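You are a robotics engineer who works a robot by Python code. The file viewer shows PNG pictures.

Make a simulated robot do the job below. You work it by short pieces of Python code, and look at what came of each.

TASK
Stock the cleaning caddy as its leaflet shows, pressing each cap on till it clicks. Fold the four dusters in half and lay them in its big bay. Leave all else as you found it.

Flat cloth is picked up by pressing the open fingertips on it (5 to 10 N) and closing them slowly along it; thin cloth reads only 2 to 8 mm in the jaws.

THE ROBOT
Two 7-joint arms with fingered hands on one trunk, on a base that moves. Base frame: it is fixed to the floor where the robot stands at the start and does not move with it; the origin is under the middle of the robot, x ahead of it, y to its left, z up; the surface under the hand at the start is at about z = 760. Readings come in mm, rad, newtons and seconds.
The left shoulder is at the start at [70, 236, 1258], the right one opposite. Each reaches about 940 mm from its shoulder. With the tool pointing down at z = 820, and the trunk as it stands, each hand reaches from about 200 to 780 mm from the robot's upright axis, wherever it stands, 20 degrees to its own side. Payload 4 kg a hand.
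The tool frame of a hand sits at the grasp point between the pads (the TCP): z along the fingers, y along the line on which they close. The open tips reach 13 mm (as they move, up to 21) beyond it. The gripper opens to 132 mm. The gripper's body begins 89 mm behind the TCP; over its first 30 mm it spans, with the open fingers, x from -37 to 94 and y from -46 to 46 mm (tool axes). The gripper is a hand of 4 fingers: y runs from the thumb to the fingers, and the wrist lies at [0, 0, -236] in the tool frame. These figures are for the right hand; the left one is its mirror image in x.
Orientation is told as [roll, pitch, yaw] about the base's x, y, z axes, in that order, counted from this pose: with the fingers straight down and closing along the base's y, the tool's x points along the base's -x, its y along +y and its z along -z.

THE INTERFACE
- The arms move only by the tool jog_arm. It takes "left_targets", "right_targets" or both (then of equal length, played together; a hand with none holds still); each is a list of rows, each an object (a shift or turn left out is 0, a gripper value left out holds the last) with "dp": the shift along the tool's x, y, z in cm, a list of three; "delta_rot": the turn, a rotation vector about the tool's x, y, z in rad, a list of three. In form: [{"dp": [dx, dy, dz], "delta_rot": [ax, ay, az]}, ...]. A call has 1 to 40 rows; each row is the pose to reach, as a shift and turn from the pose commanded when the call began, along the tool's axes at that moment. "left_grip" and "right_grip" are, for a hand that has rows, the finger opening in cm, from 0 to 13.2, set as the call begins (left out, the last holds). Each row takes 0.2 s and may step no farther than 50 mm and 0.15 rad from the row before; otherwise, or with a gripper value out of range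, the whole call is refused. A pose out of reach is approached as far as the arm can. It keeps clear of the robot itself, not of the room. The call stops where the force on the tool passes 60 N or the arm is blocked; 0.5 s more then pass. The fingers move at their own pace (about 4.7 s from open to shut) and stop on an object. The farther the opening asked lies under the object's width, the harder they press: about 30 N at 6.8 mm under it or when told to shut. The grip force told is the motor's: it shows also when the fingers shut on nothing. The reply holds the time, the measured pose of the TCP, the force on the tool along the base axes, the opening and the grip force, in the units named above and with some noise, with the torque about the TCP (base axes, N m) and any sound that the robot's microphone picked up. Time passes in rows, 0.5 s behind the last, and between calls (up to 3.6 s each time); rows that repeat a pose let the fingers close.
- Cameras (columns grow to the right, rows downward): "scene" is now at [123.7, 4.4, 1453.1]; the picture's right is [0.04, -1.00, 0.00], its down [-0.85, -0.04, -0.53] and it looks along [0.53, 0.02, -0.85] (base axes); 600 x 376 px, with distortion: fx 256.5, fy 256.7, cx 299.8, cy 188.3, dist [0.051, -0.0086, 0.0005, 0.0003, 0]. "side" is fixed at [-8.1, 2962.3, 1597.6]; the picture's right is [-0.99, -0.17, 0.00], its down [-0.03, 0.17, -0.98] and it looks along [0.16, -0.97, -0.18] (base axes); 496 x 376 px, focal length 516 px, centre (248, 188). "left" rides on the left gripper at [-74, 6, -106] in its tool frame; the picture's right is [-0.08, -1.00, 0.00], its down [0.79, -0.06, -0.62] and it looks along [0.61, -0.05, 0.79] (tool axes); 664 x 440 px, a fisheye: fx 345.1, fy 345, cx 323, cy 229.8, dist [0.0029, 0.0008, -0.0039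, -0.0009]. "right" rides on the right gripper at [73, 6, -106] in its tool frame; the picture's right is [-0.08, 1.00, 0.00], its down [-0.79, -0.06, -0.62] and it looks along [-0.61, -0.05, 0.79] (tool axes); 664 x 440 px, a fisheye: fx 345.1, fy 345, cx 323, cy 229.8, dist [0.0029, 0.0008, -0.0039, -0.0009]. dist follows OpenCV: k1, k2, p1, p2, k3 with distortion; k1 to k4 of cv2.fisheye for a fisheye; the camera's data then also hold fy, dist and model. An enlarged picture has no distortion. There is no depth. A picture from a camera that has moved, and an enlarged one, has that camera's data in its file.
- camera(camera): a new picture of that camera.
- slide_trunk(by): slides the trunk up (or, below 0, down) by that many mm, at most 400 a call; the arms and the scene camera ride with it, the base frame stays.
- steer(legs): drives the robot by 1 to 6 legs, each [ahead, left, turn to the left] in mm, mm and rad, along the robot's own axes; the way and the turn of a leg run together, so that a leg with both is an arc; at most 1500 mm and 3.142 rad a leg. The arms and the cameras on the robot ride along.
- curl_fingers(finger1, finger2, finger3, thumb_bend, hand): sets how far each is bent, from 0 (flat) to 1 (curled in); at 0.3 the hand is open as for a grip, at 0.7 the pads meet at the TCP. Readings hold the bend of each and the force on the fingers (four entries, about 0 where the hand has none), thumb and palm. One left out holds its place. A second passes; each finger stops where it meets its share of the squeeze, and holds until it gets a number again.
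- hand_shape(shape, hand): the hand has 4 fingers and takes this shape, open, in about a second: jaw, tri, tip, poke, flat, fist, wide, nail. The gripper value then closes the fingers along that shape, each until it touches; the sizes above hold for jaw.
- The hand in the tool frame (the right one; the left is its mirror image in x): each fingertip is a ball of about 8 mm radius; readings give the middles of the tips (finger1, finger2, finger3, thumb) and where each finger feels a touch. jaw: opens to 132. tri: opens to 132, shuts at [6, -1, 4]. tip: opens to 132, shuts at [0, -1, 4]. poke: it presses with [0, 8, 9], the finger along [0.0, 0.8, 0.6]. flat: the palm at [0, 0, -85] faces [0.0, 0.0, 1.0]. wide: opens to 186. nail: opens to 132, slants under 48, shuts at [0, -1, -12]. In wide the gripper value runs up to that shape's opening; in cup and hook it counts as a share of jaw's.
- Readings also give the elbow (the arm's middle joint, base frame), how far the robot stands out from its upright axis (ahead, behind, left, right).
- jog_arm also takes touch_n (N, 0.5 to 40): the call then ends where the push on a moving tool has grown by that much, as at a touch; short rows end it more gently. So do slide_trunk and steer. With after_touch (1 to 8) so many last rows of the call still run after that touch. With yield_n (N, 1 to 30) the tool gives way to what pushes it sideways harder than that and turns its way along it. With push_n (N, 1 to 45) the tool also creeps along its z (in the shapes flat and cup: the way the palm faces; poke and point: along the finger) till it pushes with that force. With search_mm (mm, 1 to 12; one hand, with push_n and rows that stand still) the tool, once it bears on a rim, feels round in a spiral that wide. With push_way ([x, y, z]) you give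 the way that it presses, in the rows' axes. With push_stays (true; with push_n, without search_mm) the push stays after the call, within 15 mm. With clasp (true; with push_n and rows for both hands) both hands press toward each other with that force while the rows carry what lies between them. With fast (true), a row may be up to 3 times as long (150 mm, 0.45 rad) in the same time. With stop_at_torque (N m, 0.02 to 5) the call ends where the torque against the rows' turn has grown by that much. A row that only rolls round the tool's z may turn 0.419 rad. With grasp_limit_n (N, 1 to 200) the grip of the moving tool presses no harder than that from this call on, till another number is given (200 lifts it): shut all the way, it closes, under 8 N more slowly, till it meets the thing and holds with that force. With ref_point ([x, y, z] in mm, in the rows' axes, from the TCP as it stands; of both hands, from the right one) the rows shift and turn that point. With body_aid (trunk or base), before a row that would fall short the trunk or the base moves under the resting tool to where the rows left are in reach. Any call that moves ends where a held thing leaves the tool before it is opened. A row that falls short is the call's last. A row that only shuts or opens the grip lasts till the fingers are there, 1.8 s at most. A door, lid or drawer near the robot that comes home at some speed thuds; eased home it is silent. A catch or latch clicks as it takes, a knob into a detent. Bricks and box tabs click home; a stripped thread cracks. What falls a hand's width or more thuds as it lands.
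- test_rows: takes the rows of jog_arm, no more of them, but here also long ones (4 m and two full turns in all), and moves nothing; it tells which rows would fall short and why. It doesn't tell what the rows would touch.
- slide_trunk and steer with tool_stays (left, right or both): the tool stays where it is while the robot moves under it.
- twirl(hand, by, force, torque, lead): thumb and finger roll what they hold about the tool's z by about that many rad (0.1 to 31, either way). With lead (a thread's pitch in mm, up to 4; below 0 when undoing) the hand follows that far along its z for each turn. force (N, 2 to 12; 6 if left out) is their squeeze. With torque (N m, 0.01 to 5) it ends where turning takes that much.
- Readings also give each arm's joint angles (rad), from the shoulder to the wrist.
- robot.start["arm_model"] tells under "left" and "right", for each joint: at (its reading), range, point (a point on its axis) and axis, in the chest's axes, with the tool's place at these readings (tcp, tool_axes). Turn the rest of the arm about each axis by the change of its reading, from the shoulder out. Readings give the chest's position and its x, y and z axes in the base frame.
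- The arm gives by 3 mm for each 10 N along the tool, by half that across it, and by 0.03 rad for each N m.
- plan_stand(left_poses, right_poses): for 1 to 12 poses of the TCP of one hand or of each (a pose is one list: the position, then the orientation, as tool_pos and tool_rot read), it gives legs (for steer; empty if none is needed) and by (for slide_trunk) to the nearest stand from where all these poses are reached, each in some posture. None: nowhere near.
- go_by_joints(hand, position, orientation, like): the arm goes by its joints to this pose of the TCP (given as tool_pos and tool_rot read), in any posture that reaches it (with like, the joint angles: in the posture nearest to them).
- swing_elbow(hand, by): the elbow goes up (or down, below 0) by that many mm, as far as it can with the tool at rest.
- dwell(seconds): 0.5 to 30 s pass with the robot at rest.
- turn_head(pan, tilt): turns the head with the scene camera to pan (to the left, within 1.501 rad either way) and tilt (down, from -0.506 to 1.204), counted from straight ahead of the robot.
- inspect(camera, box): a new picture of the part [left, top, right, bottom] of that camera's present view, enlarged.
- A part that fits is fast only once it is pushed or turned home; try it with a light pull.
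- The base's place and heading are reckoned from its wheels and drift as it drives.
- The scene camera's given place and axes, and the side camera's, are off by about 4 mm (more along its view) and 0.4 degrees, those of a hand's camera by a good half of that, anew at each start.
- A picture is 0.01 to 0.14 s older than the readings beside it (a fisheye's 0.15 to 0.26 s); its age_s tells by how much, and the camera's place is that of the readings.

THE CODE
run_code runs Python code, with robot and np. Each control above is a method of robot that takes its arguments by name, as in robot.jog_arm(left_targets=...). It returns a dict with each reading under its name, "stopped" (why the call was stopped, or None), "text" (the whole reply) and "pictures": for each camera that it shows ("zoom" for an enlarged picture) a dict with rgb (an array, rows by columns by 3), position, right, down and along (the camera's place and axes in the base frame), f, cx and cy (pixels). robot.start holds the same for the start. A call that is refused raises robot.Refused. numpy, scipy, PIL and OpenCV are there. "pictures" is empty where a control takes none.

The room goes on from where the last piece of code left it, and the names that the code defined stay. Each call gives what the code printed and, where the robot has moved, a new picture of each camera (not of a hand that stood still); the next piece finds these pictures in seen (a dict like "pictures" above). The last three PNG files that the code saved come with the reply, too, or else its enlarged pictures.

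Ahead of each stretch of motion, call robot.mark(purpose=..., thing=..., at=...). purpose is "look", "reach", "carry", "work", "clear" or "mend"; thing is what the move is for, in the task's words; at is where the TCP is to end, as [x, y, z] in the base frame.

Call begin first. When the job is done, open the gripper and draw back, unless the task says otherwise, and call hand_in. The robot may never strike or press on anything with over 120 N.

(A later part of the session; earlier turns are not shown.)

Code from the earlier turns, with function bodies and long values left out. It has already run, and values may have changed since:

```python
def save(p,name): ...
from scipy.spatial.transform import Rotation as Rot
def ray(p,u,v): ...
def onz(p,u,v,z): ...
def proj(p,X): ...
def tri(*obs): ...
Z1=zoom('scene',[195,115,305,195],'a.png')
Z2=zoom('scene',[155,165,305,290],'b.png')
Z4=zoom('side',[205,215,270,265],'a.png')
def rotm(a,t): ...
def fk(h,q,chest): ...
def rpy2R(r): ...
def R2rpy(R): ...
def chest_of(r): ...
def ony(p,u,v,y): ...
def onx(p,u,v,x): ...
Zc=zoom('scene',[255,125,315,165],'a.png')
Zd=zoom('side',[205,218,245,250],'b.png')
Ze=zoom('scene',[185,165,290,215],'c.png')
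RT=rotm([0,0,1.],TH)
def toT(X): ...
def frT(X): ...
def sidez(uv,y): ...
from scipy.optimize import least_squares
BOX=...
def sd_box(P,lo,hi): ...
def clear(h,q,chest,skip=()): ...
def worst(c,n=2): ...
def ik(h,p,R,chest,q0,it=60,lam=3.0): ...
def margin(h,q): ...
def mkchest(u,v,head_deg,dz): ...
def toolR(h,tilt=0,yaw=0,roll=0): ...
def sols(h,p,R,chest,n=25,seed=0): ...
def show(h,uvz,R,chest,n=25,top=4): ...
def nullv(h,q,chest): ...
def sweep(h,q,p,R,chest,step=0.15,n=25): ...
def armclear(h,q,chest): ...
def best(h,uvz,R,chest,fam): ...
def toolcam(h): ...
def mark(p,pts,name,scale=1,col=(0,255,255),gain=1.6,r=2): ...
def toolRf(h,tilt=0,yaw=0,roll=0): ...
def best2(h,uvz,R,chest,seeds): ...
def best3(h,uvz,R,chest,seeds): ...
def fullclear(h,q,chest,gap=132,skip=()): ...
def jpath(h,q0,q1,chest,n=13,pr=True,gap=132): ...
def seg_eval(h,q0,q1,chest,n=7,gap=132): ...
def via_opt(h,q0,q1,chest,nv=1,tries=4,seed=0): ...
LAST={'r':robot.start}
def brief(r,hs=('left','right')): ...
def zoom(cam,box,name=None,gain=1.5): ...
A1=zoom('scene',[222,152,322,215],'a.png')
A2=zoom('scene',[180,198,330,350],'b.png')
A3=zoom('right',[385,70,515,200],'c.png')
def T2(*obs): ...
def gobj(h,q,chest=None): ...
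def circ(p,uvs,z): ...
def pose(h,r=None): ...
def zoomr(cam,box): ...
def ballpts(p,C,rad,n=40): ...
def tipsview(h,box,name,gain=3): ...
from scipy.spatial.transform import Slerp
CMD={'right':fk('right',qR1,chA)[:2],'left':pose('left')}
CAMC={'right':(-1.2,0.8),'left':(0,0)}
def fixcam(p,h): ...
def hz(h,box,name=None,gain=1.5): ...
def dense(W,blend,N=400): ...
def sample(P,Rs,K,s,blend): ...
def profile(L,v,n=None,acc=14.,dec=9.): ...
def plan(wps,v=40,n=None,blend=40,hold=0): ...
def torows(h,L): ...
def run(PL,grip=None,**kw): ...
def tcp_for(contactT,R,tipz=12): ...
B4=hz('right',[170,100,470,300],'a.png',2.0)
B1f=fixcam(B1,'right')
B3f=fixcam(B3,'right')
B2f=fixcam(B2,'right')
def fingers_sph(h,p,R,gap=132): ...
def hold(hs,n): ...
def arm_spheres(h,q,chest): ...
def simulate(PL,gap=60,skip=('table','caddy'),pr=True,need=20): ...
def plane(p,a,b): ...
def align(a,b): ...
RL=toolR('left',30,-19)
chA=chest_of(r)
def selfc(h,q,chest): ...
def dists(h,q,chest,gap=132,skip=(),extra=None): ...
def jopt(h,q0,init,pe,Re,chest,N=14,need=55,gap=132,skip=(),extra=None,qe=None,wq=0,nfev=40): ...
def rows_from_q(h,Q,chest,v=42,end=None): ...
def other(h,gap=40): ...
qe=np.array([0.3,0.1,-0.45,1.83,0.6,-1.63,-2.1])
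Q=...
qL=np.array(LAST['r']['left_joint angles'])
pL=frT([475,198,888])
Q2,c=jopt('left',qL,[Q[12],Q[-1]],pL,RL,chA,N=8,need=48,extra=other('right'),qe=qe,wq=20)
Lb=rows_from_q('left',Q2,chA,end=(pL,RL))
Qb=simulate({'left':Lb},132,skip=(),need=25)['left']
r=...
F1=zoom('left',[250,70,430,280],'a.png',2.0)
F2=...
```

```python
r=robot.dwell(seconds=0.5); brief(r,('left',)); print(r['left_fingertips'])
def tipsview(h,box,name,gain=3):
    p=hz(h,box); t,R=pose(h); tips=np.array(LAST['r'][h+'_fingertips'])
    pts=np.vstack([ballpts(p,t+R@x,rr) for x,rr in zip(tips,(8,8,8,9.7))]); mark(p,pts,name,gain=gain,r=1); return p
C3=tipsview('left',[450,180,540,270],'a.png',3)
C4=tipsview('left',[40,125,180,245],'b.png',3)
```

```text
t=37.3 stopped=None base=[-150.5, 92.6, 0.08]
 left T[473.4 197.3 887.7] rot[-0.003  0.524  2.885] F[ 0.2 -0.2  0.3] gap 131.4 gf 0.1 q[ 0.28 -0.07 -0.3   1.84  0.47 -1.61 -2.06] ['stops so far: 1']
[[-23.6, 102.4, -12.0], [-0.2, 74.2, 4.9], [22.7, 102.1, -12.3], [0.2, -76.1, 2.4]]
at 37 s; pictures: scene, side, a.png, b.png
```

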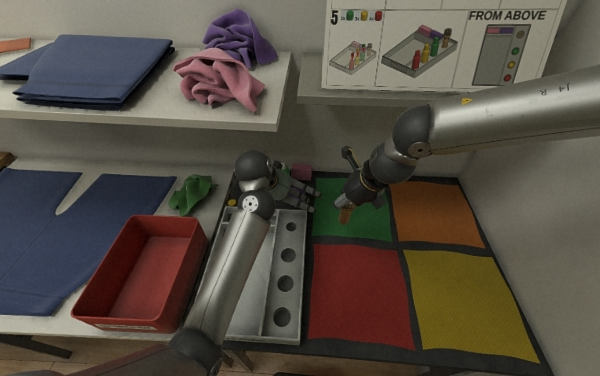

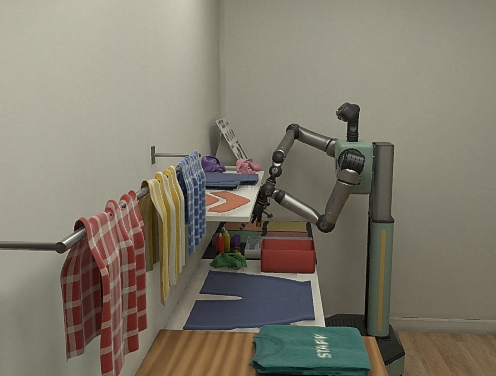

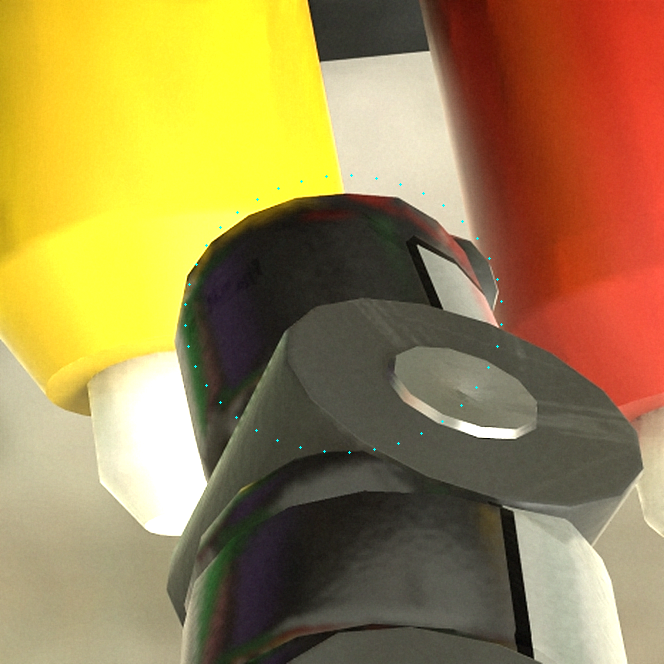

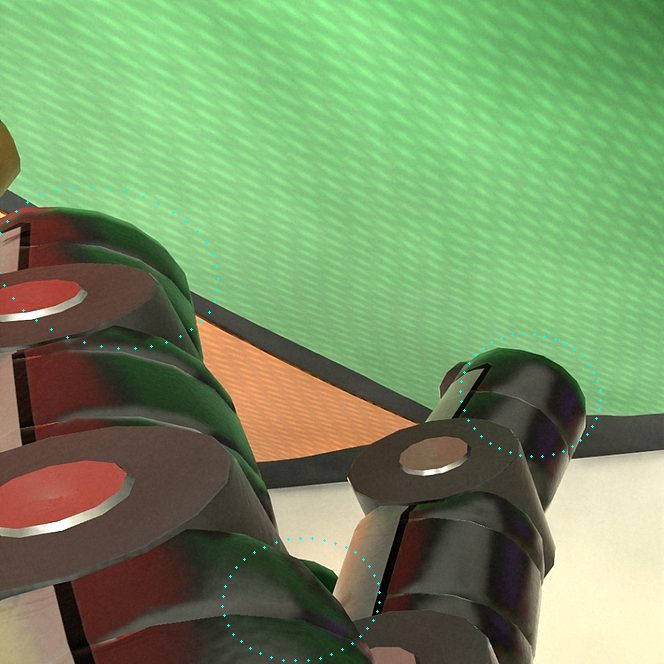

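```python
CAMC['left']=(1.2,-1.5)
F1f=fixcam(F1,'left');F2f=fixcam(F2,'left'); print(toT(F1f['position']))
def fitpts(obs,model,x0):
    def res(x):
        M=model(x); return np.concatenate([(proj(p,frT(M[k]))[0]-np.array(uv))*(np.linalg.norm(frT(M[k])-p['position'])/p['f']) for p,k,uv in obs])
    o=least_squares(res,x0); return o.x.round(1),np.abs(o.fun).max().round(2)
def boxm(x,L=73.5,Wd=25.5,H=57.5):
    u,v,z,a=x[:4]; Rz=rotm([0,0,1.],np.radians(a)); M={}
    if len(x)>4: L,Wd=x[4:6]
    for n1,s1 in (('N',-1),('F',1)):
        for n2,s2 in (('R',-1),('L',1)):
            for n3,s3 in (('t',0),('b',-1)): M[n1+n2+n3]=np.array([u,v,z])+Rz@np.array([s1*Wd/2,s2*L/2,s3*H])
    return M
obs=[(F1f,'NRb',(125,55)),(F1f,'NLb',(439,79)),(F1f,'NRt',(100,257)),(F1f,'NLt',(446,276)),(F1f,'FRt',(113,326)),(F1f,'FLt',(423,346))]
print('purple',fitpts(obs,boxm,[545,170,818,-19]),fitpts(obs,boxm,[545,170,818,-19,73,25]))
print('G top',toT(onz(F1f,484,633,878)),'G tri w/ scene',T2((F1f,484,633),(A1,369,69)))
print('pink',toT(onz(F1f,204,351,761)),toT(onz(F1f,193,495,818)),toT(onz(F1f,218,526,818)))
for z in (793,797):
  print('slot',z,[toT(onz(F2f,*uv,z))[:2] for uv in [(55,335),(67,419),(257,367),(275,364),(299,252),(321,245),(548,292)]])
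print('floor',[toT(onz(F2f,*uv,765))[:2] for uv in [(244,339),(510,259)]])
print('rim',[toT(onz(F2f,*uv,808))[:2] for uv in [(58,465),(69,463),(529,360),(49,313),(47,290)]])
print('caps',[toT(onz(F2f,*uv,788))[:2] for uv in [(182,492),(277,473),(407,421)]])
```

```text
[360.8 231.5 940.7]
purple (array([542.3, 176.2, 813.8, -18.3]), np.float64(1.13)) (array([547.8, 174.5, 809.8, -18.3,  75.8,  28.1]), np.float64(0.38))
G top [592.1 216.9 878. ] G tri w/ scene (array([612. , 212.1, 871.3]), [3.8, 3.8])
pink [640.6 122.7 761. ] [634.5 124.9 818. ] [662.1 124.2 818. ]
slot 793 [array([421.3, 221.6]), array([451.9, 222. ]), array([450.6, 297.2]), array([451.2, 303.5]), array([420.8, 297.2]), array([420.9, 302.8]), array([450.7, 378.6])]
slot 797 [array([419.7, 221.9]), array([449.4, 222.3]), array([448.2, 295.5]), array([448.8, 301.6]), array([419.2, 295.4]), array([419.3, 300.8]), array([448.2, 374.6])]
floor [array([454.8, 300. ]), array([453.2, 383.3])]
rim [array([462.5, 216. ]), array([462.7, 221.3]), array([461.6, 377.5]), array([409.4, 221.7]), array([404.3, 222. ])]
caps [array([512.7, 282.9]), array([511.1, 330.4]), array([493.8, 374.2])]
at 37 s; pictures: none, as the robot has not moved
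```

```python
OBS=[]
def add(view,p,d):
    for k,uv in d.items(): OBS.append((view,p,k,uv))
add('s1',Z1,dict(capY=(85,265),capG=(161,256),capR=(234,266),R=(162,61),Y=(246,101)))
add('s1',Zc,dict(G=(70,73),B=(260,92),pkFR=(411,87),pkFL=(204,58),pkNRb=(399,247),pkNLb=(198,220),gcorner=(449,224)))
add('s1',Ze,dict(sFL=(69,151),sFm1=(210,173),sFm2=(223,175),sFR=(362,194),dvL=(372,162),dvR=(383,163),h0=(446,275),dRn=(339,269),dRf=(341,259),dLn=(21,223),dLf=(25,212),puFL=(443,-3)))
OBS.pop()
add('s1',Z1,dict(puFL=(358,198),puNL=(340,222),puFR=(457,240),puNR=(440,268)))
add('s1',Z2,dict(h1=(373,217),h2=(350,308)))
add('side',Z4,dict(capY=(254,285),capG=(237,265),capR=(245,245),puFL=(196,170),puNL=(227,172),puFR=(238,146),puNR=(269,149)))
add('side',Zd,dict(R=(188,177),Y=(259,143),G=(225,109),B=(242,67),pkFR=(120,177),pkFL=(96,214)))
add('s2',A1,dict(R=(156,57),Y=(257,92),G=(369,69),B=(477,69),capY=(64,299),capG=(150,280),capR=(238,285),puFL=(380,197),puFR=(499,234),puNR=(484,261),puNL=(361,225),pkFL=(419,69),pkFR=(541,77),gcorner=(561,154),dvL=(335,346),dvR=(346,346),pkNRb=(536,170),pkNLb=(419,163)))
add('s2',A2,dict(h0=(391,72),h1=(384,144),h2=(377,214),h3=(368,296)))
add('r0',A3,dict(R=(481,518),Y=(375,487),G=(257,535),B=(152,551),h0=(182,143),dvR=(260,241),dvL=(271,241),dRn=(288,117),dRf=(288,128),dLn=(620,86),dLf=(619,98),sFm2=(418,196),sFm1=(429,195),sFL=(578,185)))
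OBS.pop()
add('r1',B1f,dict(B=(345,80),puFL=(128,318),puFR=(316,510),puNR=(243,577),puNL=(60,386),pkFR=(591,107),pkNRb=(520,301),gcorner=(584,283)))
add('r1',B3f,dict(Y=(467,100),G=(645,113),capY=(365,306),capG=(449,316),capR=(529,357),dLn=(229,456),dLf=(235,447),sFm1=(428,445),sFm2=(439,450)))
add('r1',B2f,dict(h0=(262.5,324)))
add('r2',B4,dict(B=(342,331),G=(61,189),pkFL=(343,92),puNR=(228,666)))
add('l1',F1f,dict(puNR=(100,257),puNL=(446,276),puFR=(113,326),puFL=(423,346),G=(484,633),pkNRb=(204,351),pkFR=(218,526),gcorner=(175,377)))
add('l1',F2f,dict(sFR=(67,419),sFm2=(257,367),sFm1=(275,364),sFL=(548,292),dvR=(58,465),dvL=(69,463),dRf=(49,313),dRn=(47,290),capR=(182,492),capG=(277,473),capY=(407,421)))
def bundle(OBS):
    views=sorted({o[0] for o in OBS}); keys=sorted({o[2] for o in OBS})
    rays=[ray(p,*uv) for _,p,_,uv in OBS]
    X0=[]
    for k in keys:
        ob=[(p,*uv) for _,p,kk,uv in OBS if kk==k]
        X0.append(tri(*ob)[0] if len(ob)>1 else onz(*ob[0],795))
    nv=len(views)
    def res(x):
        C=x[:nv*6].reshape(nv,6); X=x[nv*6:].reshape(-1,3); out=[]
        Rs=[Rot.from_rotvec(c[3:]/1000).as_matrix() for c in C]
        for (vw,p,k,uv),(o,d) in zip(OBS,rays):
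            i=views.index(vw); w=X[keys.index(k)]-o-C[i,:3]; dd=Rs[i]@d; L=w@dd
            out.append((w-L*dd)/(0.35+1.0*L/p['f']))
        out.append((C[:,:3]/4).ravel()); out.append((C[:,3:]/7).ravel())
        g=lambda k:X[keys.index(k)]
        for grp in (['h0','h1','h2','h3'],['R','G','Y'],['capR','capG','capY'],['puFL','puFR','puNL','puNR','pkFR','pkFL'],['sFL','sFm1','sFm2','sFR'],['dvL','dvR','dRn','dRf','dLn','dLf']):
            z=np.array([g(k)[2] for k in grp]); out.append((z-z.mean())/0.2)
        return np.concatenate(out)
    o=least_squares(res,np.r_[np.zeros(nv*6),np.ravel(X0)],loss='soft_l1',max_nfev=40)
    C=o.x[:nv*6].reshape(nv,6); X=o.x[nv*6:].reshape(-1,3)
    return dict(zip(views,C)),dict(zip(keys,X)),o
CV,XW,o=bundle(OBS); print(o.cost)
for k,v in CV.items(): print(k,(v[:3]@RT).round(1),(v[3:]@RT).round(1))
for k,v in XW.items(): print(k,toT(v),end='; ')
def inview(vw,p,X):
    c=CV[vw]; o=np.array(p['position']); return o+Rot.from_rotvec(c[3:]/1000).as_matrix().T@(X-o-c[:3])
print()
for vw,p in (('l1',F1f),('r1',B1f),('r2',B4)): print(vw,(inview(vw,p,XW['puNL'])-XW['puNL'])@RT,(inview(vw,p,XW['h0'])-XW['h0'])@RT)
```

```text
41.25671015083714
l1 [ 3.3 -3.6  3.1] [ 4.  -1.2 -6. ]
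r0 [-2.4 -2.8  2.3] [-6.5  0.7 -2.8]
r1 [-0.6  0.9 -3.2] [-3.1  4.  11.3]
r2 [-2.4  0.3 -1. ] [-0.4 -1.9 18.6]
s1 [ 1.7  1.5 -0.4] [ 5.5 -0.4 -0.3]
s2 [ 0.5  3.1 -0.3] [ 1.9 -3.2 -0.5]
side [ 0.2  0.1 -0.2] [0.4 0.3 1. ]
B [608.2 151.  882.1]; G [608.3 211.3 877.6]; R [608.2 331.8 877.6]; Y [584.7 270.4 877.6]; capG [523.  331.2 784.7]; capR [523.1 280.9 784.7]; capY [506.4 377.3 784.7]; dLf [413.4 380.2 806.1]; dLn [407.7 379.8 806.1]; dRf [414.4 218.  806.1]; dRn [409.1 217.7 806.1]; dvL [469.8 217.4 806.1]; dvR [469.8 211.7 806.1]; gcorner [660.3 101.  762.8]; h0 [421.2 169.6 790.3]; h1 [325.8 168.8 790.3]; h2 [246.2 167.9 790.3]; h3 [165.6 167.4 790.3]; pkFL [673.6 188.6 817.8]; pkFR [672.6 116.6 817.8]; pkNLb [647.6 190.2 761.6]; pkNRb [646.8 116.9 762. ]; puFL [567.5 203.1 817.8]; puFR [544.3 133.7 817.8]; puNL [543.5 211.1 817.8]; puNR [520.  141.9 817.8]; sFL [457.7 378.9 792.4]; sFR [457.7 220.7 792.4]; sFm1 [457.3 302.3 792.3]; sFm2 [457.3 295.8 792.3]; 
l1 [-3.357  4.208 -3.221] [-3.138  3.364 -2.904]
r1 [ 2.977 -0.682  3.79 ] [2.627 0.789 3.173]
r2 [3.44  0.781 1.128] [2.637 3.075 1.346]
at 37 s; pictures: none, as the robot has not moved
```

```python
OFF={'left':np.array([-3.2,3.9,-3.1]),'right':np.array([3.0,0.8,2.5])}
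def W2(h,x): return np.array(x,float)+OFF[h]
Rp=toolR('left',30,-18.7)
g=tcp_for(W2('left',[543.8,172.5,809]),Rp,5)
PL=plan({'left':[(g+frT([-8,3,32]),Rp),(g,Rp)]},v=20,n=9,blend=25); simulate(PL,90)
robot.mark(purpose='reach',thing='purple sponge',at=g.tolist())
r=run(PL,{'left':89}); print(r['left_fingertips'])
def boxpts(c,yaw,dims=(25.3,73,57),n=8):
    Rz=rotm([0,0,1.],np.radians(yaw)); P=[]
    w,l,hh=dims
    for z in (0,-hh):
        for t in np.linspace(-1,1,n*2):
            P+=[[w/2,t*l/2,z],[-w/2,t*l/2,z]]
        for t in np.linspace(-1,1,n): P+=[[t*w/2,l/2,z],[t*w/2,-l/2,z]]
    for t in np.linspace(0,1,n):
        for a in (1,-1):
            for b in (1,-1): P.append([a*w/2,b*l/2,-t*hh])
    return np.array([frT(np.array(c)+Rz@np.array(p)) for p in P])
G1=hz('left',[130,30,530,300]); mark(G1,boxpts(W2('left',[543.8,172.5,817.8]),-18.7),'a.png',gain=2.2,r=1)
```

```text
sim left 9 rows clear (36, 'shelfU', 12, 0) margin (0.16, 2, 8) err 0.0 q [ 0.37 -0.24 -0.12  1.44  0.37 -1.3  -2.13]
t=40.1 stopped=None base=[-150.5, 92.6, 0.08]
 left T[537.2 176.3 809.9] rot[0.001 0.523 2.89 ] F[ 0.1 -0.3  0. ] gap 87.8 gf 0.0 q[ 0.36 -0.15 -0.16  1.48  0.04 -1.33 -1.76] ["left joints allow a turn about the tool's z of: [4.014, 0.0]", 'stops so far: 1']
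    left off target [-1.1 -0.9 -0.3] clear [('chest', 43, 4), ('bin', 83, 5)]
[[-22.9, 96.3, -8.1], [0.5, 52.3, 4.5], [22.4, 97.0, -8.8], [-0.1, -54.3, 4.3]]
at 40 s; pictures: scene, left, side, a.png
```

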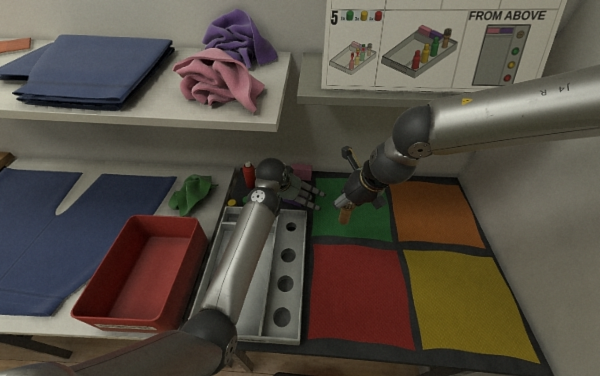

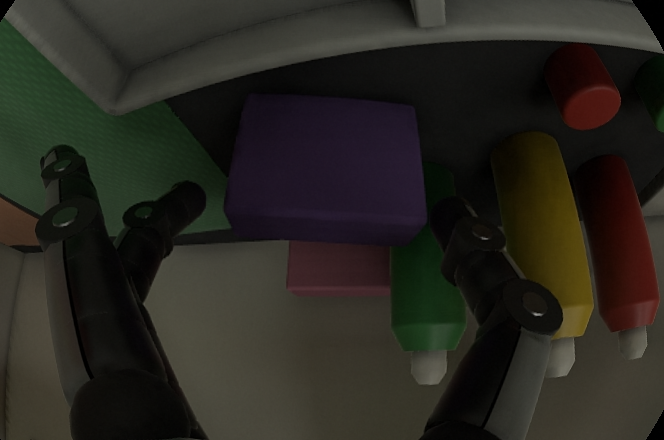

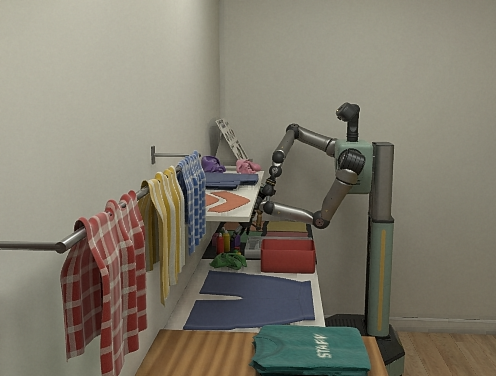

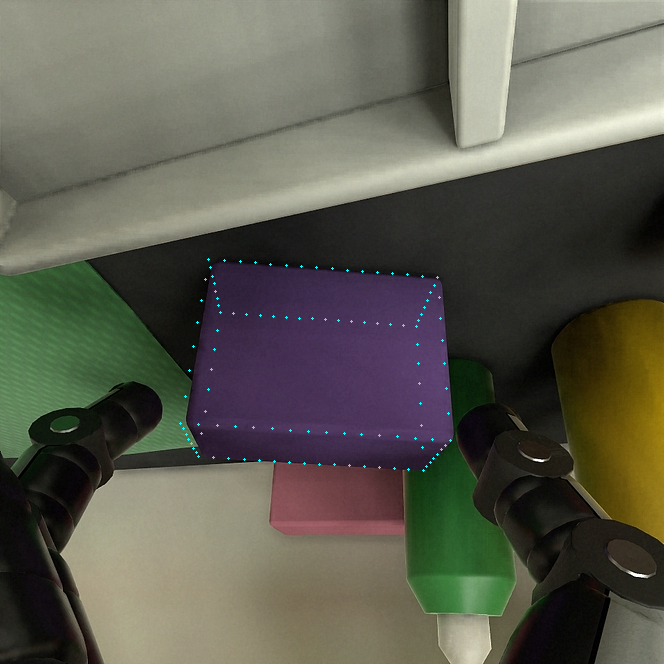

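```python
r=run(hold(['left'],5),{'left':62},grasp_limit_n=10); print(r['left_fingertips'],r['left_finger forces'],r.get('left_touch'))
if r['left_gripper_force']>4 and 66<r['left_finger_gap']<76:
    Rs=toolR('left',30,0)
    above=tcp_for(W2('left',[442.3,257.2,809+56]),Rs,5)
    PL=plan({'left':[(g+frT([-3,0,45]),Rp),(frT(toT(above))+frT([45,-35,8]),toolR('left',30,-8)),(above,Rs)]},v=25,blend=25); simulate(PL,75)
    robot.mark(purpose='carry',thing='purple sponge',at=above.tolist())
    r=run(PL); print(r['left_fingertips'],r['left_finger forces'])
```

```text
t=42.3 stopped=None base=[-150.5, 92.6, 0.08]
 left T[537.1 176.1 809.8] rot[0.001 0.523 2.89 ] F[ 0.2 -0.2  0.1] gap 68.4 gf 9.7 q[ 0.36 -0.15 -0.16  1.48  0.04 -1.33 -1.76] ["left joints allow a turn about the tool's z of: [4.014, 0.0]", 'stops so far: 1']
    left off target [-1.2 -1.1 -0.4] clear [('chest', 43, 4), ('bin', 82, 5)]
[[-23.7, 84.5, -0.3], [0.5, 40.4, 5.2], [23.0, 85.1, 0.3], [-0.4, -47.4, 3.5]] [0.0, 9.4, 0.0, 0.1, 9.5, 0.1] [None, [-0.5, 34.1, 4.9], None, [-0.4, -40.2, 4.0]]
 sim left 10 rows clear (39, 'bin', 5, 7) margin (0.25, 2, 0) err 0.1 q [ 0.16  0.14 -0.34  1.98  0.27 -1.59 -1.46]
t=44.8 stopped=None base=[-150.5, 92.6, 0.08]
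 left T[436.2 260.3 866.1] rot[ 0.002  0.518 -3.063] F[ 0.1 -0.2 -0.2] gap 79.8 gf 9.8 q[ 0.16  0.14 -0.34  1.99  0.22 -1.6  -1.43] ["left joints allow a turn about the tool's z of: [2.618, -5.236]", 'stops so far: 1']
    left off target [-0.4 -0.8 -0.1] clear [('bin', 43, 5), ('shelfU', 71, 12)]
[[-22.5, 79.1, 3.1], [0.5, 40.4, 5.2], [23.4, 78.2, 3.1], [-0.1, -45.9, 3.7]] [0.0, 9.4, 0.1, 0.1, 9.5, 0.1]
at 45 s; pictures: scene, left, side
```

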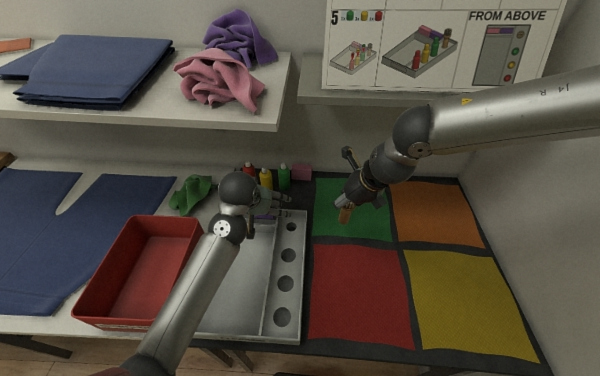

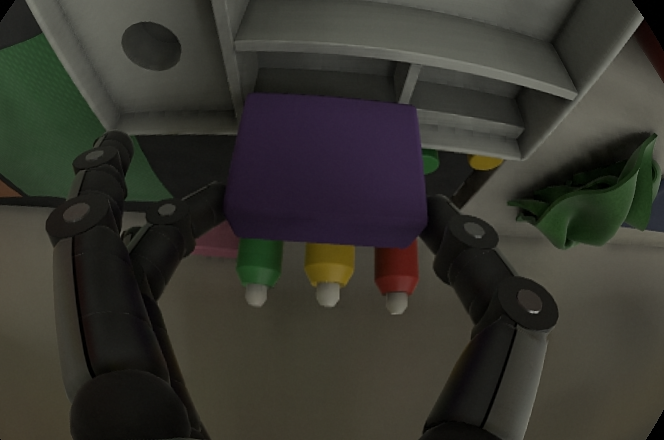

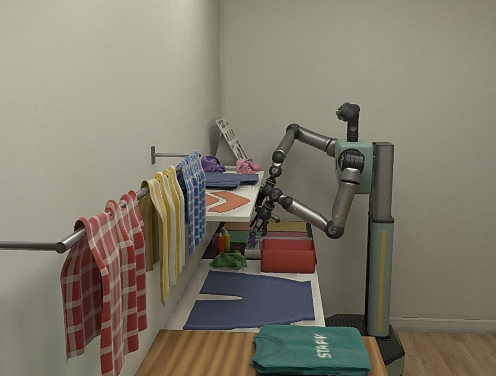

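```python
G2=hz('left',[205,15,455,265],'a.png',2.2)
G3=hz('left',[400,20,620,170],'b.png',2.2)
```

```text
at 45 s; pictures: a.png, b.png
```

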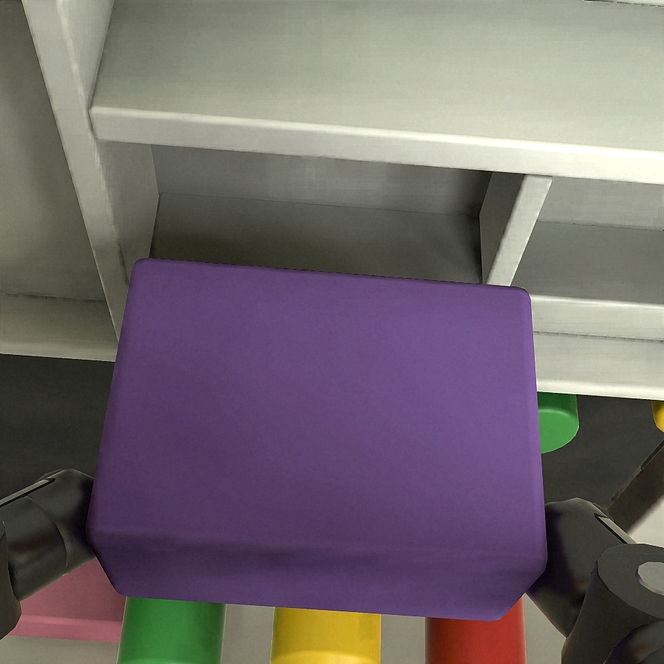

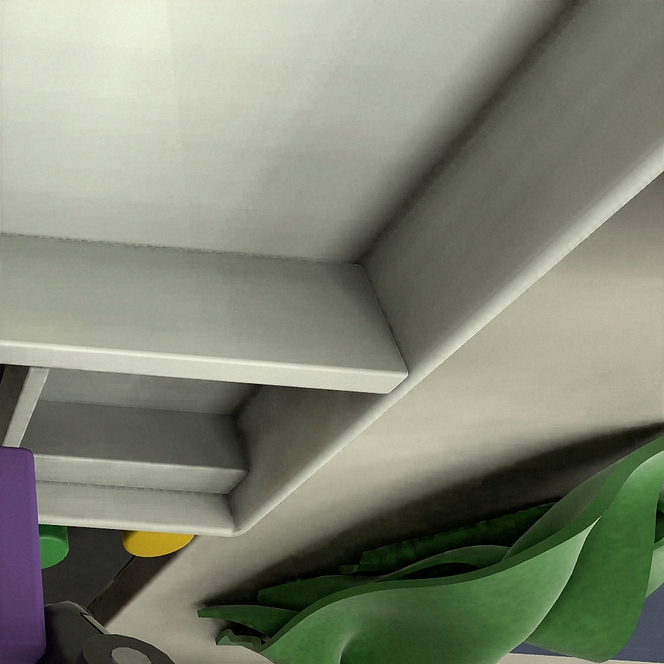

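```python
def fitoff(obs,rot=False):
    "obs: (picture, world point in T, uv); returns offset (told-world) in T"
    def res(x): return np.concatenate([(proj(p,frT(np.array(X)+x))[0]-np.array(uv))*(np.linalg.norm(frT(X)-p['position'])/p['f']) for p,X,uv in obs])
    o=least_squares(res,np.zeros(3)); return o.x.round(1),np.abs(o.fun).max().round(1)
Wd={k:(v@RT) for k,v in XW.items()}
off,e=fitoff([(G2,Wd['dRn'],(90,107)),(G2,Wd['dRf'],(96,138)),(G3,Wd['dLn'],(409,375)),(G3,Wd['dLf'],(388,393)),(G3,Wd['sFL'],(249,472))]); print(off,e)
zs=792.3+off[2]
print('small divider',[toT(onz(G2,*uv,zs)) for uv in [(526,175),(552,177),(487,283),(510,285)]],'far edge',toT(onz(G2,600,302,zs)),toT(onz(G3,249,472,zs)))
print('long divider face',toT(onz(G2,90,107,806+off[2])),toT(onz(G2,121,340,806+off[2])))
obs=[(G2,'NRb',(135,256)),(G2,'NLb',(530,287)),(G2,'NRt',(86,530)),(G2,'NLt',(548,562)),(G2,'FRt',(119,597)),(G2,'FLt',(508,622))]
print('sponge',fitpts(obs,lambda x:boxm(x,72.3,25.3,57),[439,262,870,0]))
t,R=pose('left'); print([toT(t+R@np.array(x)) for x in LAST['r']['left_fingertips']])
```

```text
[-3.6  3.4 -2.2] 1.2
small divider [array([422. , 299.5, 790.1]), array([421.9, 304.6, 790.1]), array([450.4, 299.9, 790.1]), array([450.4, 305.2, 790.1])] far edge [453.4 327.6 790.1] [453.3 382.7 790.1]
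long divider face [405.8 221.  803.8] [463.1 216.5 803.8]
sponge (array([438.1, 263.2, 871.4,   0.5]), np.float64(1.17))
[array([418. , 181.2, 852.4]), array([439.1, 219.8, 861.9]), array([457.8, 182. , 875.1]), array([438. , 306.1, 862.8])]
at 45 s; pictures: none, as the robot has not moved
```

```python
p0,Rs=CMD['left']
a=p0+frT([0.2,-2.8,-12]); b=p0+frT([0.2,-2.8,-49])
PL=plan({'left':[(a,Rs),(b,Rs)]},v=8,blend=6); simulate(PL,75)
robot.mark(purpose='carry',thing='purple sponge',at=b.tolist())
r=run(PL,touch_n=4); print(r['left_fingertips'],r['left_finger forces'])
```

```text
sim left 7 rows clear (43, 'bin', 6, 0) margin (0.44, 6, 0) err 0.1 q [ 0.11  0.13 -0.33  1.89  0.22 -1.45 -1.43]
t=47.1 stopped=None base=[-150.5, 92.6, 0.08]
 left T[435.9 257.7 817.1] rot[ 0.002  0.518 -3.063] F[ 0.  -0.2 -0.1] gap 79.8 gf 9.9 q[ 0.1   0.13 -0.34  1.9   0.21 -1.46 -1.42] ["left joints allow a turn about the tool's z of: [3.84, -2.269]", 'stops so far: 1']
    left off target [-0.9 -0.6 -0.1] clear [('bin', 49, 6), ('chest', 84, 4)]
[[-22.5, 79.1, 3.1], [0.5, 40.4, 5.2], [23.4, 78.2, 3.1], [-0.1, -45.9, 3.7]] [0.0, 9.4, 0.0, 0.0, 9.3, 0.0]
at 47 s; pictures: scene, left, side
```

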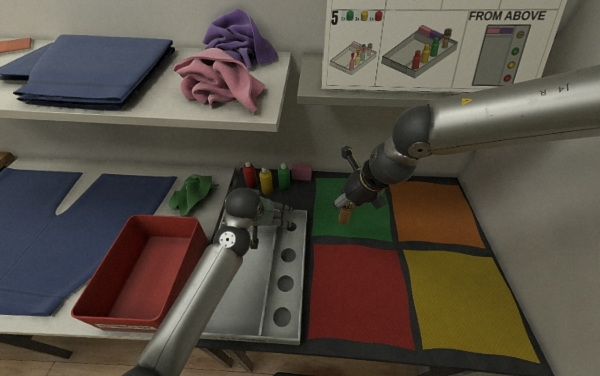

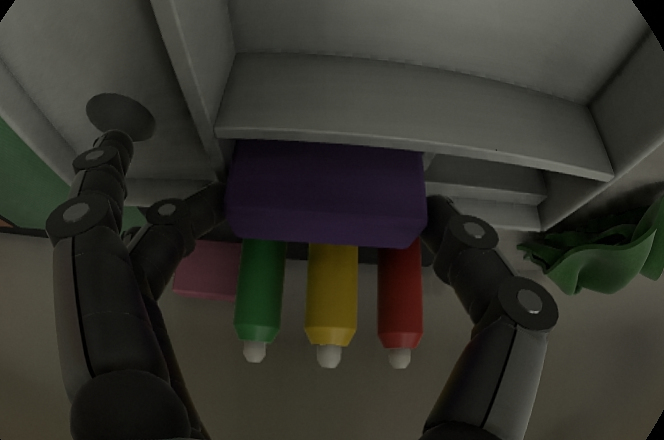

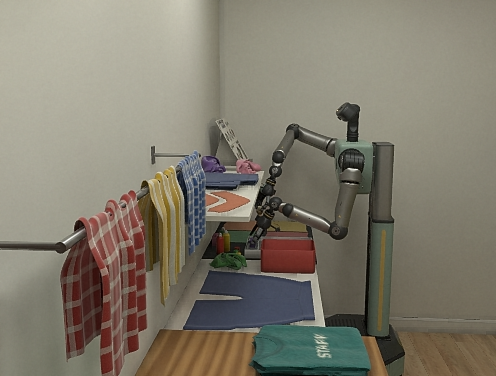

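```python
ITEM={'G':[608.3,211.3,761],'Y':[584.7,270.4,761],'R':[608.2,331.8,761]}
def item_sph(off=np.zeros(3),skip=()):
    S=[]
    for k,(u,v,z) in ITEM.items():
        if k in skip: continue
        if k=='B': prof=[(30,15),(45,15),(60,15),(75,15),(95,22),(108,21)]
        elif k.endswith('c'): prof=[(20,19.5),(35,19.5),(50,19.5),(65,19.5),(80,19.5),(100,15),(114,16)]
        else: prof=[(20,19.5),(35,19.5),(50,19.5),(65,19.5),(80,19.5),(92,14),(108,9.5)]
        for dz,rr in prof: S.append([*frT(np.array([u,v,z+dz])+off),rr])
    return np.array(S)
def hand_sph(h,p,R,gap,shape='jaw'):
    S=[]; y=gap/2+8; ym=np.interp(gap,[0,58,132],[30,50,68]); yk=np.interp(gap,[0,58,132],[48,55,55]); sx=1 if h=='right' else -1
    for x,s in ((23,1),(0,1),(-23,1),(0,-1)):
        J=[(33,-95),(yk,-52),(ym,-18),(y,5)]
        if shape=='tip' and x!=0: J=[(33,-95),(62,-56),(83,-28),(min(y+45,102),-6)]
        J=np.array(J,float)
        for i,rr in enumerate((12,11,9)):
            for t in (0.5,1): yy,zz=J[i]+(J[i+1]-J[i])*t; S.append([*(p+R@np.array([x,s*yy,zz])),rr])
    for l,r in [((0,0,-118),46),((sx*82,6,-114),19),((sx*55,6,-125),15),((-sx*44,0,-118),21),((0,0,-180),33),((0,0,-236),42)]: S.append([*(p+R@np.array(l,float)),r])
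    return np.array(S)
def sdist(A,B):
    D=np.linalg.norm(A[:,None,:3]-B[None,:,:3],axis=2)-A[:,None,3]-B[None,:,3]; i=np.unravel_index(D.argmin(),D.shape); return round(float(D.min()),1),int(i[0]),int(i[1])
def handcheck(h,L,gap,shape,B,label=''):
    out=[sdist(hand_sph(h,p,R,gap,shape),B) for p,R in L]; print('  ',label,[int(o[0]) for o in out],min(out))
def wallcheck(h,L,gap,shape):
    print('   wall',[int(min(697+OFF[h][0]-(S[:,:3]@RT)[:,0]-S[:,3])) for S in [hand_sph(h,p,R,gap,shape) for p,R in L]])
Rk=toolR('left',19,-0.5)
gk=tcp_for(W2('left',[660.2,153,809]),Rk,5)
p0,Rs=CMD['left']
W=[(p0+frT([0,0,40]),Rs),(frT([520,175,865]),toolR('left',28,0)),(frT([575,112,850]),toolR('left',23,0)),(gk+frT([-2,-42,32]),Rk)]
PL=plan({'left':W},v=35,blend=30); Q=simulate(PL,89,need=5)
handcheck('left',PL['left'],89,'tip',item_sph(OFF['left']),'bottles'); handcheck('left',PL['left'],89,'tip',other('right'),'right hand'); wallcheck('left',PL['left'],89,'tip')
handcheck('left',[(gk+frT([0,-20,30]),Rk),(gk+frT([0,0,25]),Rk),(gk,Rk)],89,'tip',item_sph(OFF['left']),'bottles')
print([int(armclear('left',q,chest_of(LAST['r']))) for q in Q['left']])
```

```text
sim left 13 rows clear (-25, 'shelfU', 8, 12) margin (0.0, 4, 12) err 4.3 q [ 1.29 -0.31 -0.21  0.03 -0.01 -0.98 -1.2 ]
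Traceback (most recent call last):
  File "code54", line 32, in <module>
    PL=plan({'left':W},v=35,blend=30); Q=simulate(PL,89,need=5)
                                         ~~~~~~~~^^^^^^^^^^^^^^
  File "code35", line 26, in simulate
    if not ok and need>-99: raise RuntimeError('sim gate')
                            ^^^^^^^^^^^^^^^^^^^^^^^^^^^^^^
RuntimeError: sim gate
at 47 s; pictures: none, as the robot has not moved
```

```python
def shifted(du,dv=0,dz=0):
    c=chest_of(LAST['r']); return (c[0]+frT([du,dv,dz]),c[1])
def simq(h,L,q,ch):
    Q=[];E=0
    for p,R in L: q,e=ik(h,p,R,ch,q); Q.append(q); E=max(E,e)
    return Q,E
def lin(W,n=5):
    out=[]
    for (a,Ra),(b,Rb_) in zip(W[:-1],W[1:]):
        sl=Slerp([0,1],Rot.from_matrix([Ra,Rb_]))
        out+=[(a+(b-a)*t,sl([t])[0].as_matrix()) for t in np.linspace(0,1,n+1)[1:]]
    return out
qL=np.array(LAST['r']['left_joint angles']); qR=np.array(LAST['r']['right_joint angles'])
Rk0=toolR('left',19,0)
slotk=tcp_for(W2('left',[442.3,340.9,809+56]),Rk0,5)
for du,dv,dz in [(50,0,0),(70,0,0),(60,-20,0),(40,0,-50)]:
    ch=shifted(du,dv,dz)
    print(du,dv,dz,'right',worst(fullclear('right',qR,ch,40)))
    W=[(p0,Rs),(p0+frT([0,0,40]),Rs),(frT([520,175,865]),toolR('left',28,0)),(frT([575,112,850]),toolR('left',23,0)),(gk+frT([-2,-42,30]),Rk),(gk+frT([0,0,25]),Rk),(gk,Rk),(gk+frT([0,-42,20]),Rk),(frT([530,125,850]),Rk),(frT([490,260,868]),Rk),(slotk,Rk0),(slotk-[0,0,30],Rk0)]
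    Q_,E=simq('left',lin(W,4),qL,ch)
    print('   ',E.round(1),[int(armclear('left',q,ch)) for q in Q_[3::4]],[round(margin('left',q).min(),2) for q in Q_[3::4]],Q_[23].round(2),Q_[-5].round(2))
```

```text
50 0 0 right [('shelfL', 63, 12), ('leaf', 88, 15)]
    0.2 [25, 20, 60, 63, 66, 67, 67, 58, 16, 21, 32] [np.float64(0.4), np.float64(0.4), np.float64(0.31), np.float64(0.18), np.float64(0.24), np.float64(0.23), np.float64(0.17), np.float64(0.33), np.float64(0.21), np.float64(0.18), np.float64(0.26)] [ 0.77 -0.17 -0.29  0.87  0.1  -1.34 -1.34] [ 0.11  0.06 -0.04  2.05  0.19 -1.83 -1.7 ]
70 0 0 right [('shelfL', 43, 12), ('leaf', 77, 12)]
    0.2 [20, 10, 60, 63, 66, 67, 67, 57, 7, 15, 28] [np.float64(0.34), np.float64(0.38), np.float64(0.33), np.float64(0.2), np.float64(0.26), np.float64(0.25), np.float64(0.2), np.float64(0.3), np.float64(0.19), np.float64(0.17), np.float64(0.25)] [ 0.69 -0.15 -0.32  1.01  0.11 -1.4  -1.34] [ 0.06  0.07 -0.05  2.11  0.21 -1.84 -1.7 ]
60 -20 0 right [('shelfL', 53, 12), ('rwall', 74, 5)]
    0.2 [37, 24, 60, 63, 66, 67, 67, 58, 27, 36, 47] [np.float64(0.36), np.float64(0.39), np.float64(0.34), np.float64(0.22), np.float64(0.27), np.float64(0.27), np.float64(0.22), np.float64(0.31), np.float64(0.2), np.float64(0.17), np.float64(0.26)] [ 0.71 -0.14 -0.27  0.98  0.1  -1.38 -1.37] [ 0.08  0.04  0.03  2.08  0.17 -1.84 -1.75]
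40 0 -50 right [('shelfL', 86, 12), ('rwall', 94, 5)]
    0.2 [-10, 3, 60, 63, 66, 67, 67, 57, -1, -12, 1] [np.float64(0.27), np.float64(0.29), np.float64(0.29), np.float64(0.17), np.float64(0.23), np.float64(0.23), np.float64(0.17), np.float64(0.22), np.float64(0.09), np.float64(0.04), np.float64(0.12)] [ 0.82 -0.17 -0.28  0.92  0.11 -1.44 -1.36] [ 0.22  0.09 -0.06  2.08  0.2  -1.97 -1.69]
at 47 s; pictures: none, as the robot has not moved
```

```python
def resync(r=None):
    for h in CMD: CMD[h]=pose(h,r)
robot.mark(purpose='clear',thing='purple sponge',at=frT([445,240,862]).tolist())
PL=plan({'left':[(p0+frT([0,0,35]),Rs),(frT([445,240,862]),Rs)]},v=25,blend=15)
PL['left']=[CMD['left']]*4+PL['left']; simulate(PL,89)
r=run(PL,{'left':89})
robot.mark(purpose='reach',thing='pink sponge',at=gk.tolist())
r=robot.steer(legs=[[55,-35,0]]); brief(r); resync()
```

```text
sim left 9 rows clear (33, 'bin', 5, 8) margin (0.43, 6, 8) err 0.1 q [ 0.2   0.14 -0.4   1.93  0.23 -1.58 -1.37]
t=50.2 stopped=None base=[-150.5, 92.6, 0.08]
 left T[443.4 239.9 861.8] rot[ 0.002  0.518 -3.063] F[ 0.2 -0.2  0.3] gap 89.8 gf 0.0 q[ 0.2   0.15 -0.4   1.94  0.22 -1.59 -1.36] ["left joints allow a turn about the tool's z of: [2.793, -5.236]", 'stops so far: 1']
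    left off target [-1.6 -0.1 -0.2] clear [('bin', 34, 5), ('shelfU', 70, 12)]
t=51.8 stopped=None base=[-94.1, 57.4, 0.074]
 left T[499.2 205.4 862. ] rot[ 0.002  0.518 -3.063] F[-0.1 -0.2  0. ] gap 89.8 gf 0.0 q[ 0.2   0.15 -0.4   1.94  0.22 -1.59 -1.35]
 right T[475.7 -16.7 945.5] rot[ 0.092  0.417 -2.381] F[-0.5 -0.7 -0.4] gap 24.6 gf 24.1 q[ 1.99  0.48 -2.2   1.98 -0.8  -0.18 -2.37] ['stops so far: 1']
at 52 s; pictures: scene, right, left, side
```

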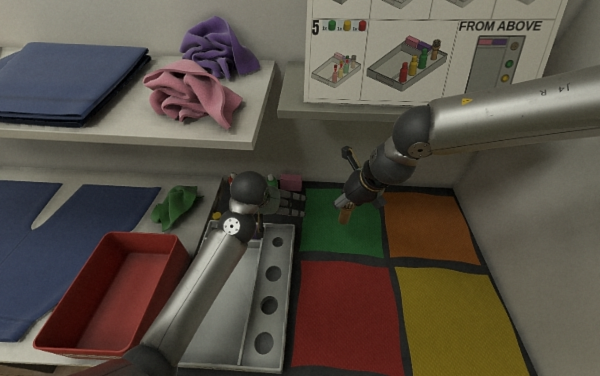

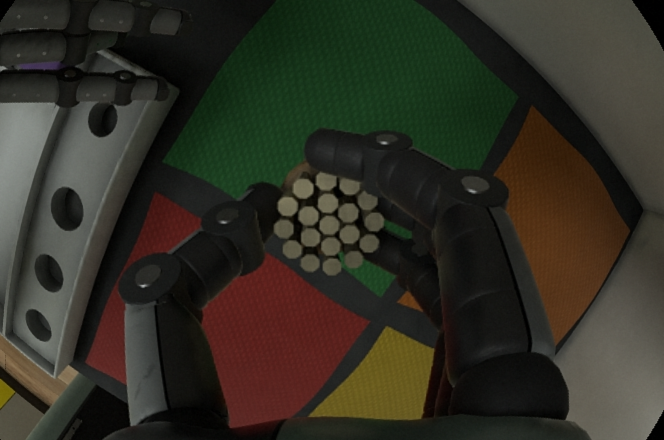

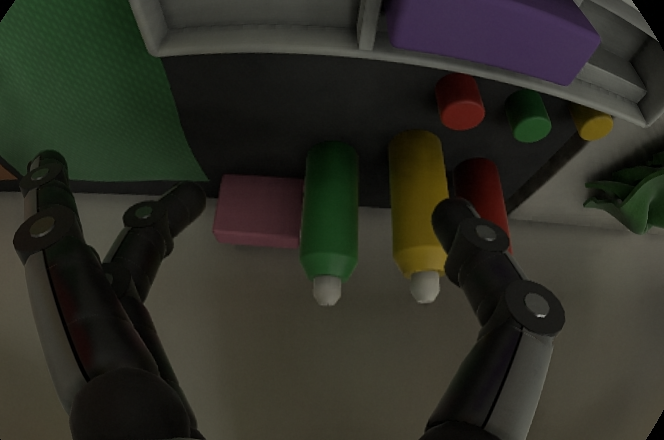

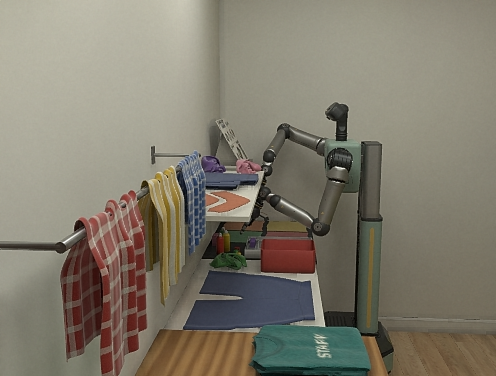

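```python
def ring(c,r,n=24): return np.array([frT(np.array(c,float)+[r*np.cos(t),r*np.sin(t),0]) for t in np.linspace(0,2*np.pi,n,endpoint=False)])
def bottlepts(c): 
    c=np.array(c,float); return np.vstack([ring(c+[0,0,z],r) for z,r in ((0,19.5),(86,19.5),(99,13.5),(110.5,9),(116.6,5))])
H1=hz('left',[200,120,460,320]); 
mark(H1,np.vstack([bottlepts(W2('left',ITEM[k])) for k in 'GY']+[boxpts(W2('left',[660.2,153,817.8]),-0.5)]),'a.png',gain=2.2,r=1)
H2=hz('left',[420,50,640,160]); 
CAPS={'R':[523.1,280.9,784.7],'G':[523,331.2,784.7],'Y':[506.4,377.3,784.7]}
mark(H2,np.vstack([ring(W2('left',c),13.5) for c in CAPS.values()]),'b.png',gain=2.2,r=1)
```

```text
at 52 s; pictures: a.png, b.png
```

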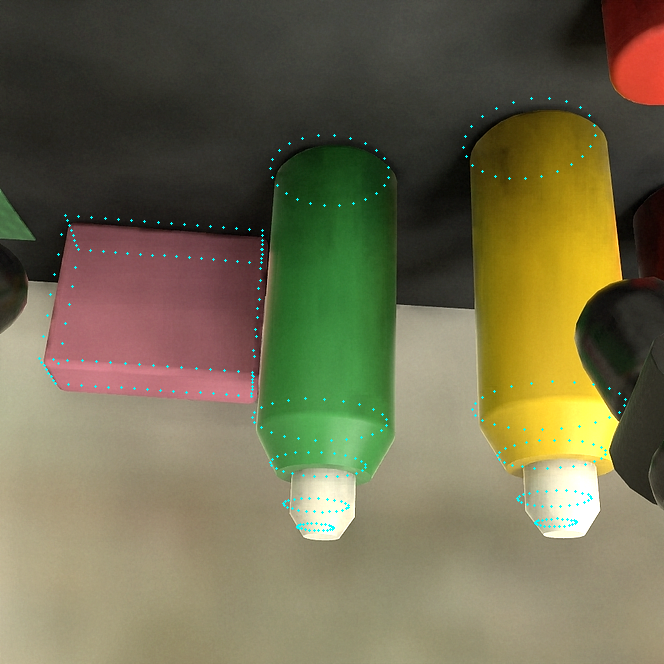

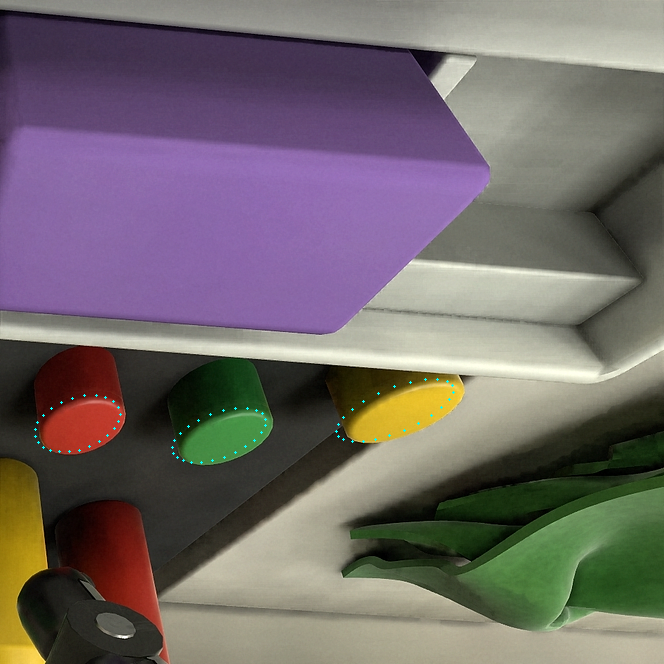

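```python
off,e=fitoff([(H1,Wd['G'],(321,535)),(H1,Wd['Y'],(563,532)),(H1,Wd['pkNRb'],(69,224)),(H1,Wd['pkFR'],(57,390)),(H2,Wd['capR'],(82,426)),(H2,Wd['capG'],(225,438)),(H2,Wd['capY'],(403,411)),(H2,Wd['sFL'],(641,279))]); print(off,e)
OFF['left']=off
gk=tcp_for(W2('left',[660.2,153,809]),Rk,5)
W=[(frT([525,155,858]),toolR('left',27,0)),(frT([580,115,848]),toolR('left',22,0)),(gk+frT([0,-40,30]),Rk),(gk+frT([0,-3,27]),Rk)]
PL=plan({'left':W},v=28,blend=18); Q=simulate(PL,89,need=5)
oth=np.vstack([other('right'),[[*(pose('right')[0]-[0,0,z]),22] for z in (0,30,60,95)]])
handcheck('left',PL['left'],89,'tip',item_sph(OFF['left']),'bottles'); handcheck('left',PL['left'],89,'tip',oth,'right hand'); wallcheck('left',PL['left'],89,'tip')
handcheck('left',[(gk+frT([0,0,15]),Rk),(gk,Rk)],89,'tip',item_sph(OFF['left']),'bottles')
print([int(armclear('left',q,chest_of(LAST['r']))) for q in Q['left']], [sdist(arm_spheres('left',q,chest_of(LAST['r']))[0][3:],oth)[0] for q in Q['left']])
```

```text
[-4.9  5.1 -1.2] 1.8
 sim left 11 rows clear (11, 'back', 20, 8) margin (0.25, 2, 7) err 0.2 q [ 0.72 -0.12 -0.25  1.05  0.11 -1.46 -1.4 ]
   bottles [51, 51, 47, 31, 23, 20, 18, 26, 23, 18, 17] (17.6, 21, 4)
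   right hand [86, 67, 49, 44, 51, 52, 61, 78, 96, 108, 113] (44.4, 17, 30)
   wall [163, 152, 138, 117, 94, 70, 43, 18, 10, 10, 10]
   bottles [13, 8] (8.9, 19, 4)
[22, 30, 45, 62, 60, 61, 61, 62, 63, 63, 62] [124.9, 106.3, 86.6, 78.2, 58.9, 52.2, 61.8, 74.2, 88.0, 101.0, 106.2]
at 52 s; pictures: none, as the robot has not moved
```

```python
robot.mark(purpose='reach',thing='pink sponge',at=gk.tolist())
r=run(PL,{'left':87})
H3=hz('left',[130,20,530,330])
mark(H3,np.vstack([bottlepts(W2('left',ITEM[k])) for k in 'G']+[boxpts(W2('left',[660.2,153,817.8]),-0.5)]),'a.png',gain=2.4,r=1)
```

```text
t=54.4 stopped=None base=[-94.3, 57.5, 0.074]
 left T[653.5 155.6 839.2] rot[-0.002  0.332 -3.07 ] F[ 0.1 -0.3  0.2] gap 86.4 gf 0.2 q[ 0.71 -0.11 -0.26  1.08  0.07 -1.47 -1.36] ["left joints allow a turn about the tool's z of: [4.189, -1.745]", 'stops so far: 1']
    left off target [-0.2  0.5 -0.3] clear [('back', 13, 20), ('shelfU', 60, 12)]
at 54 s; pictures: scene, left, side, a.png
```

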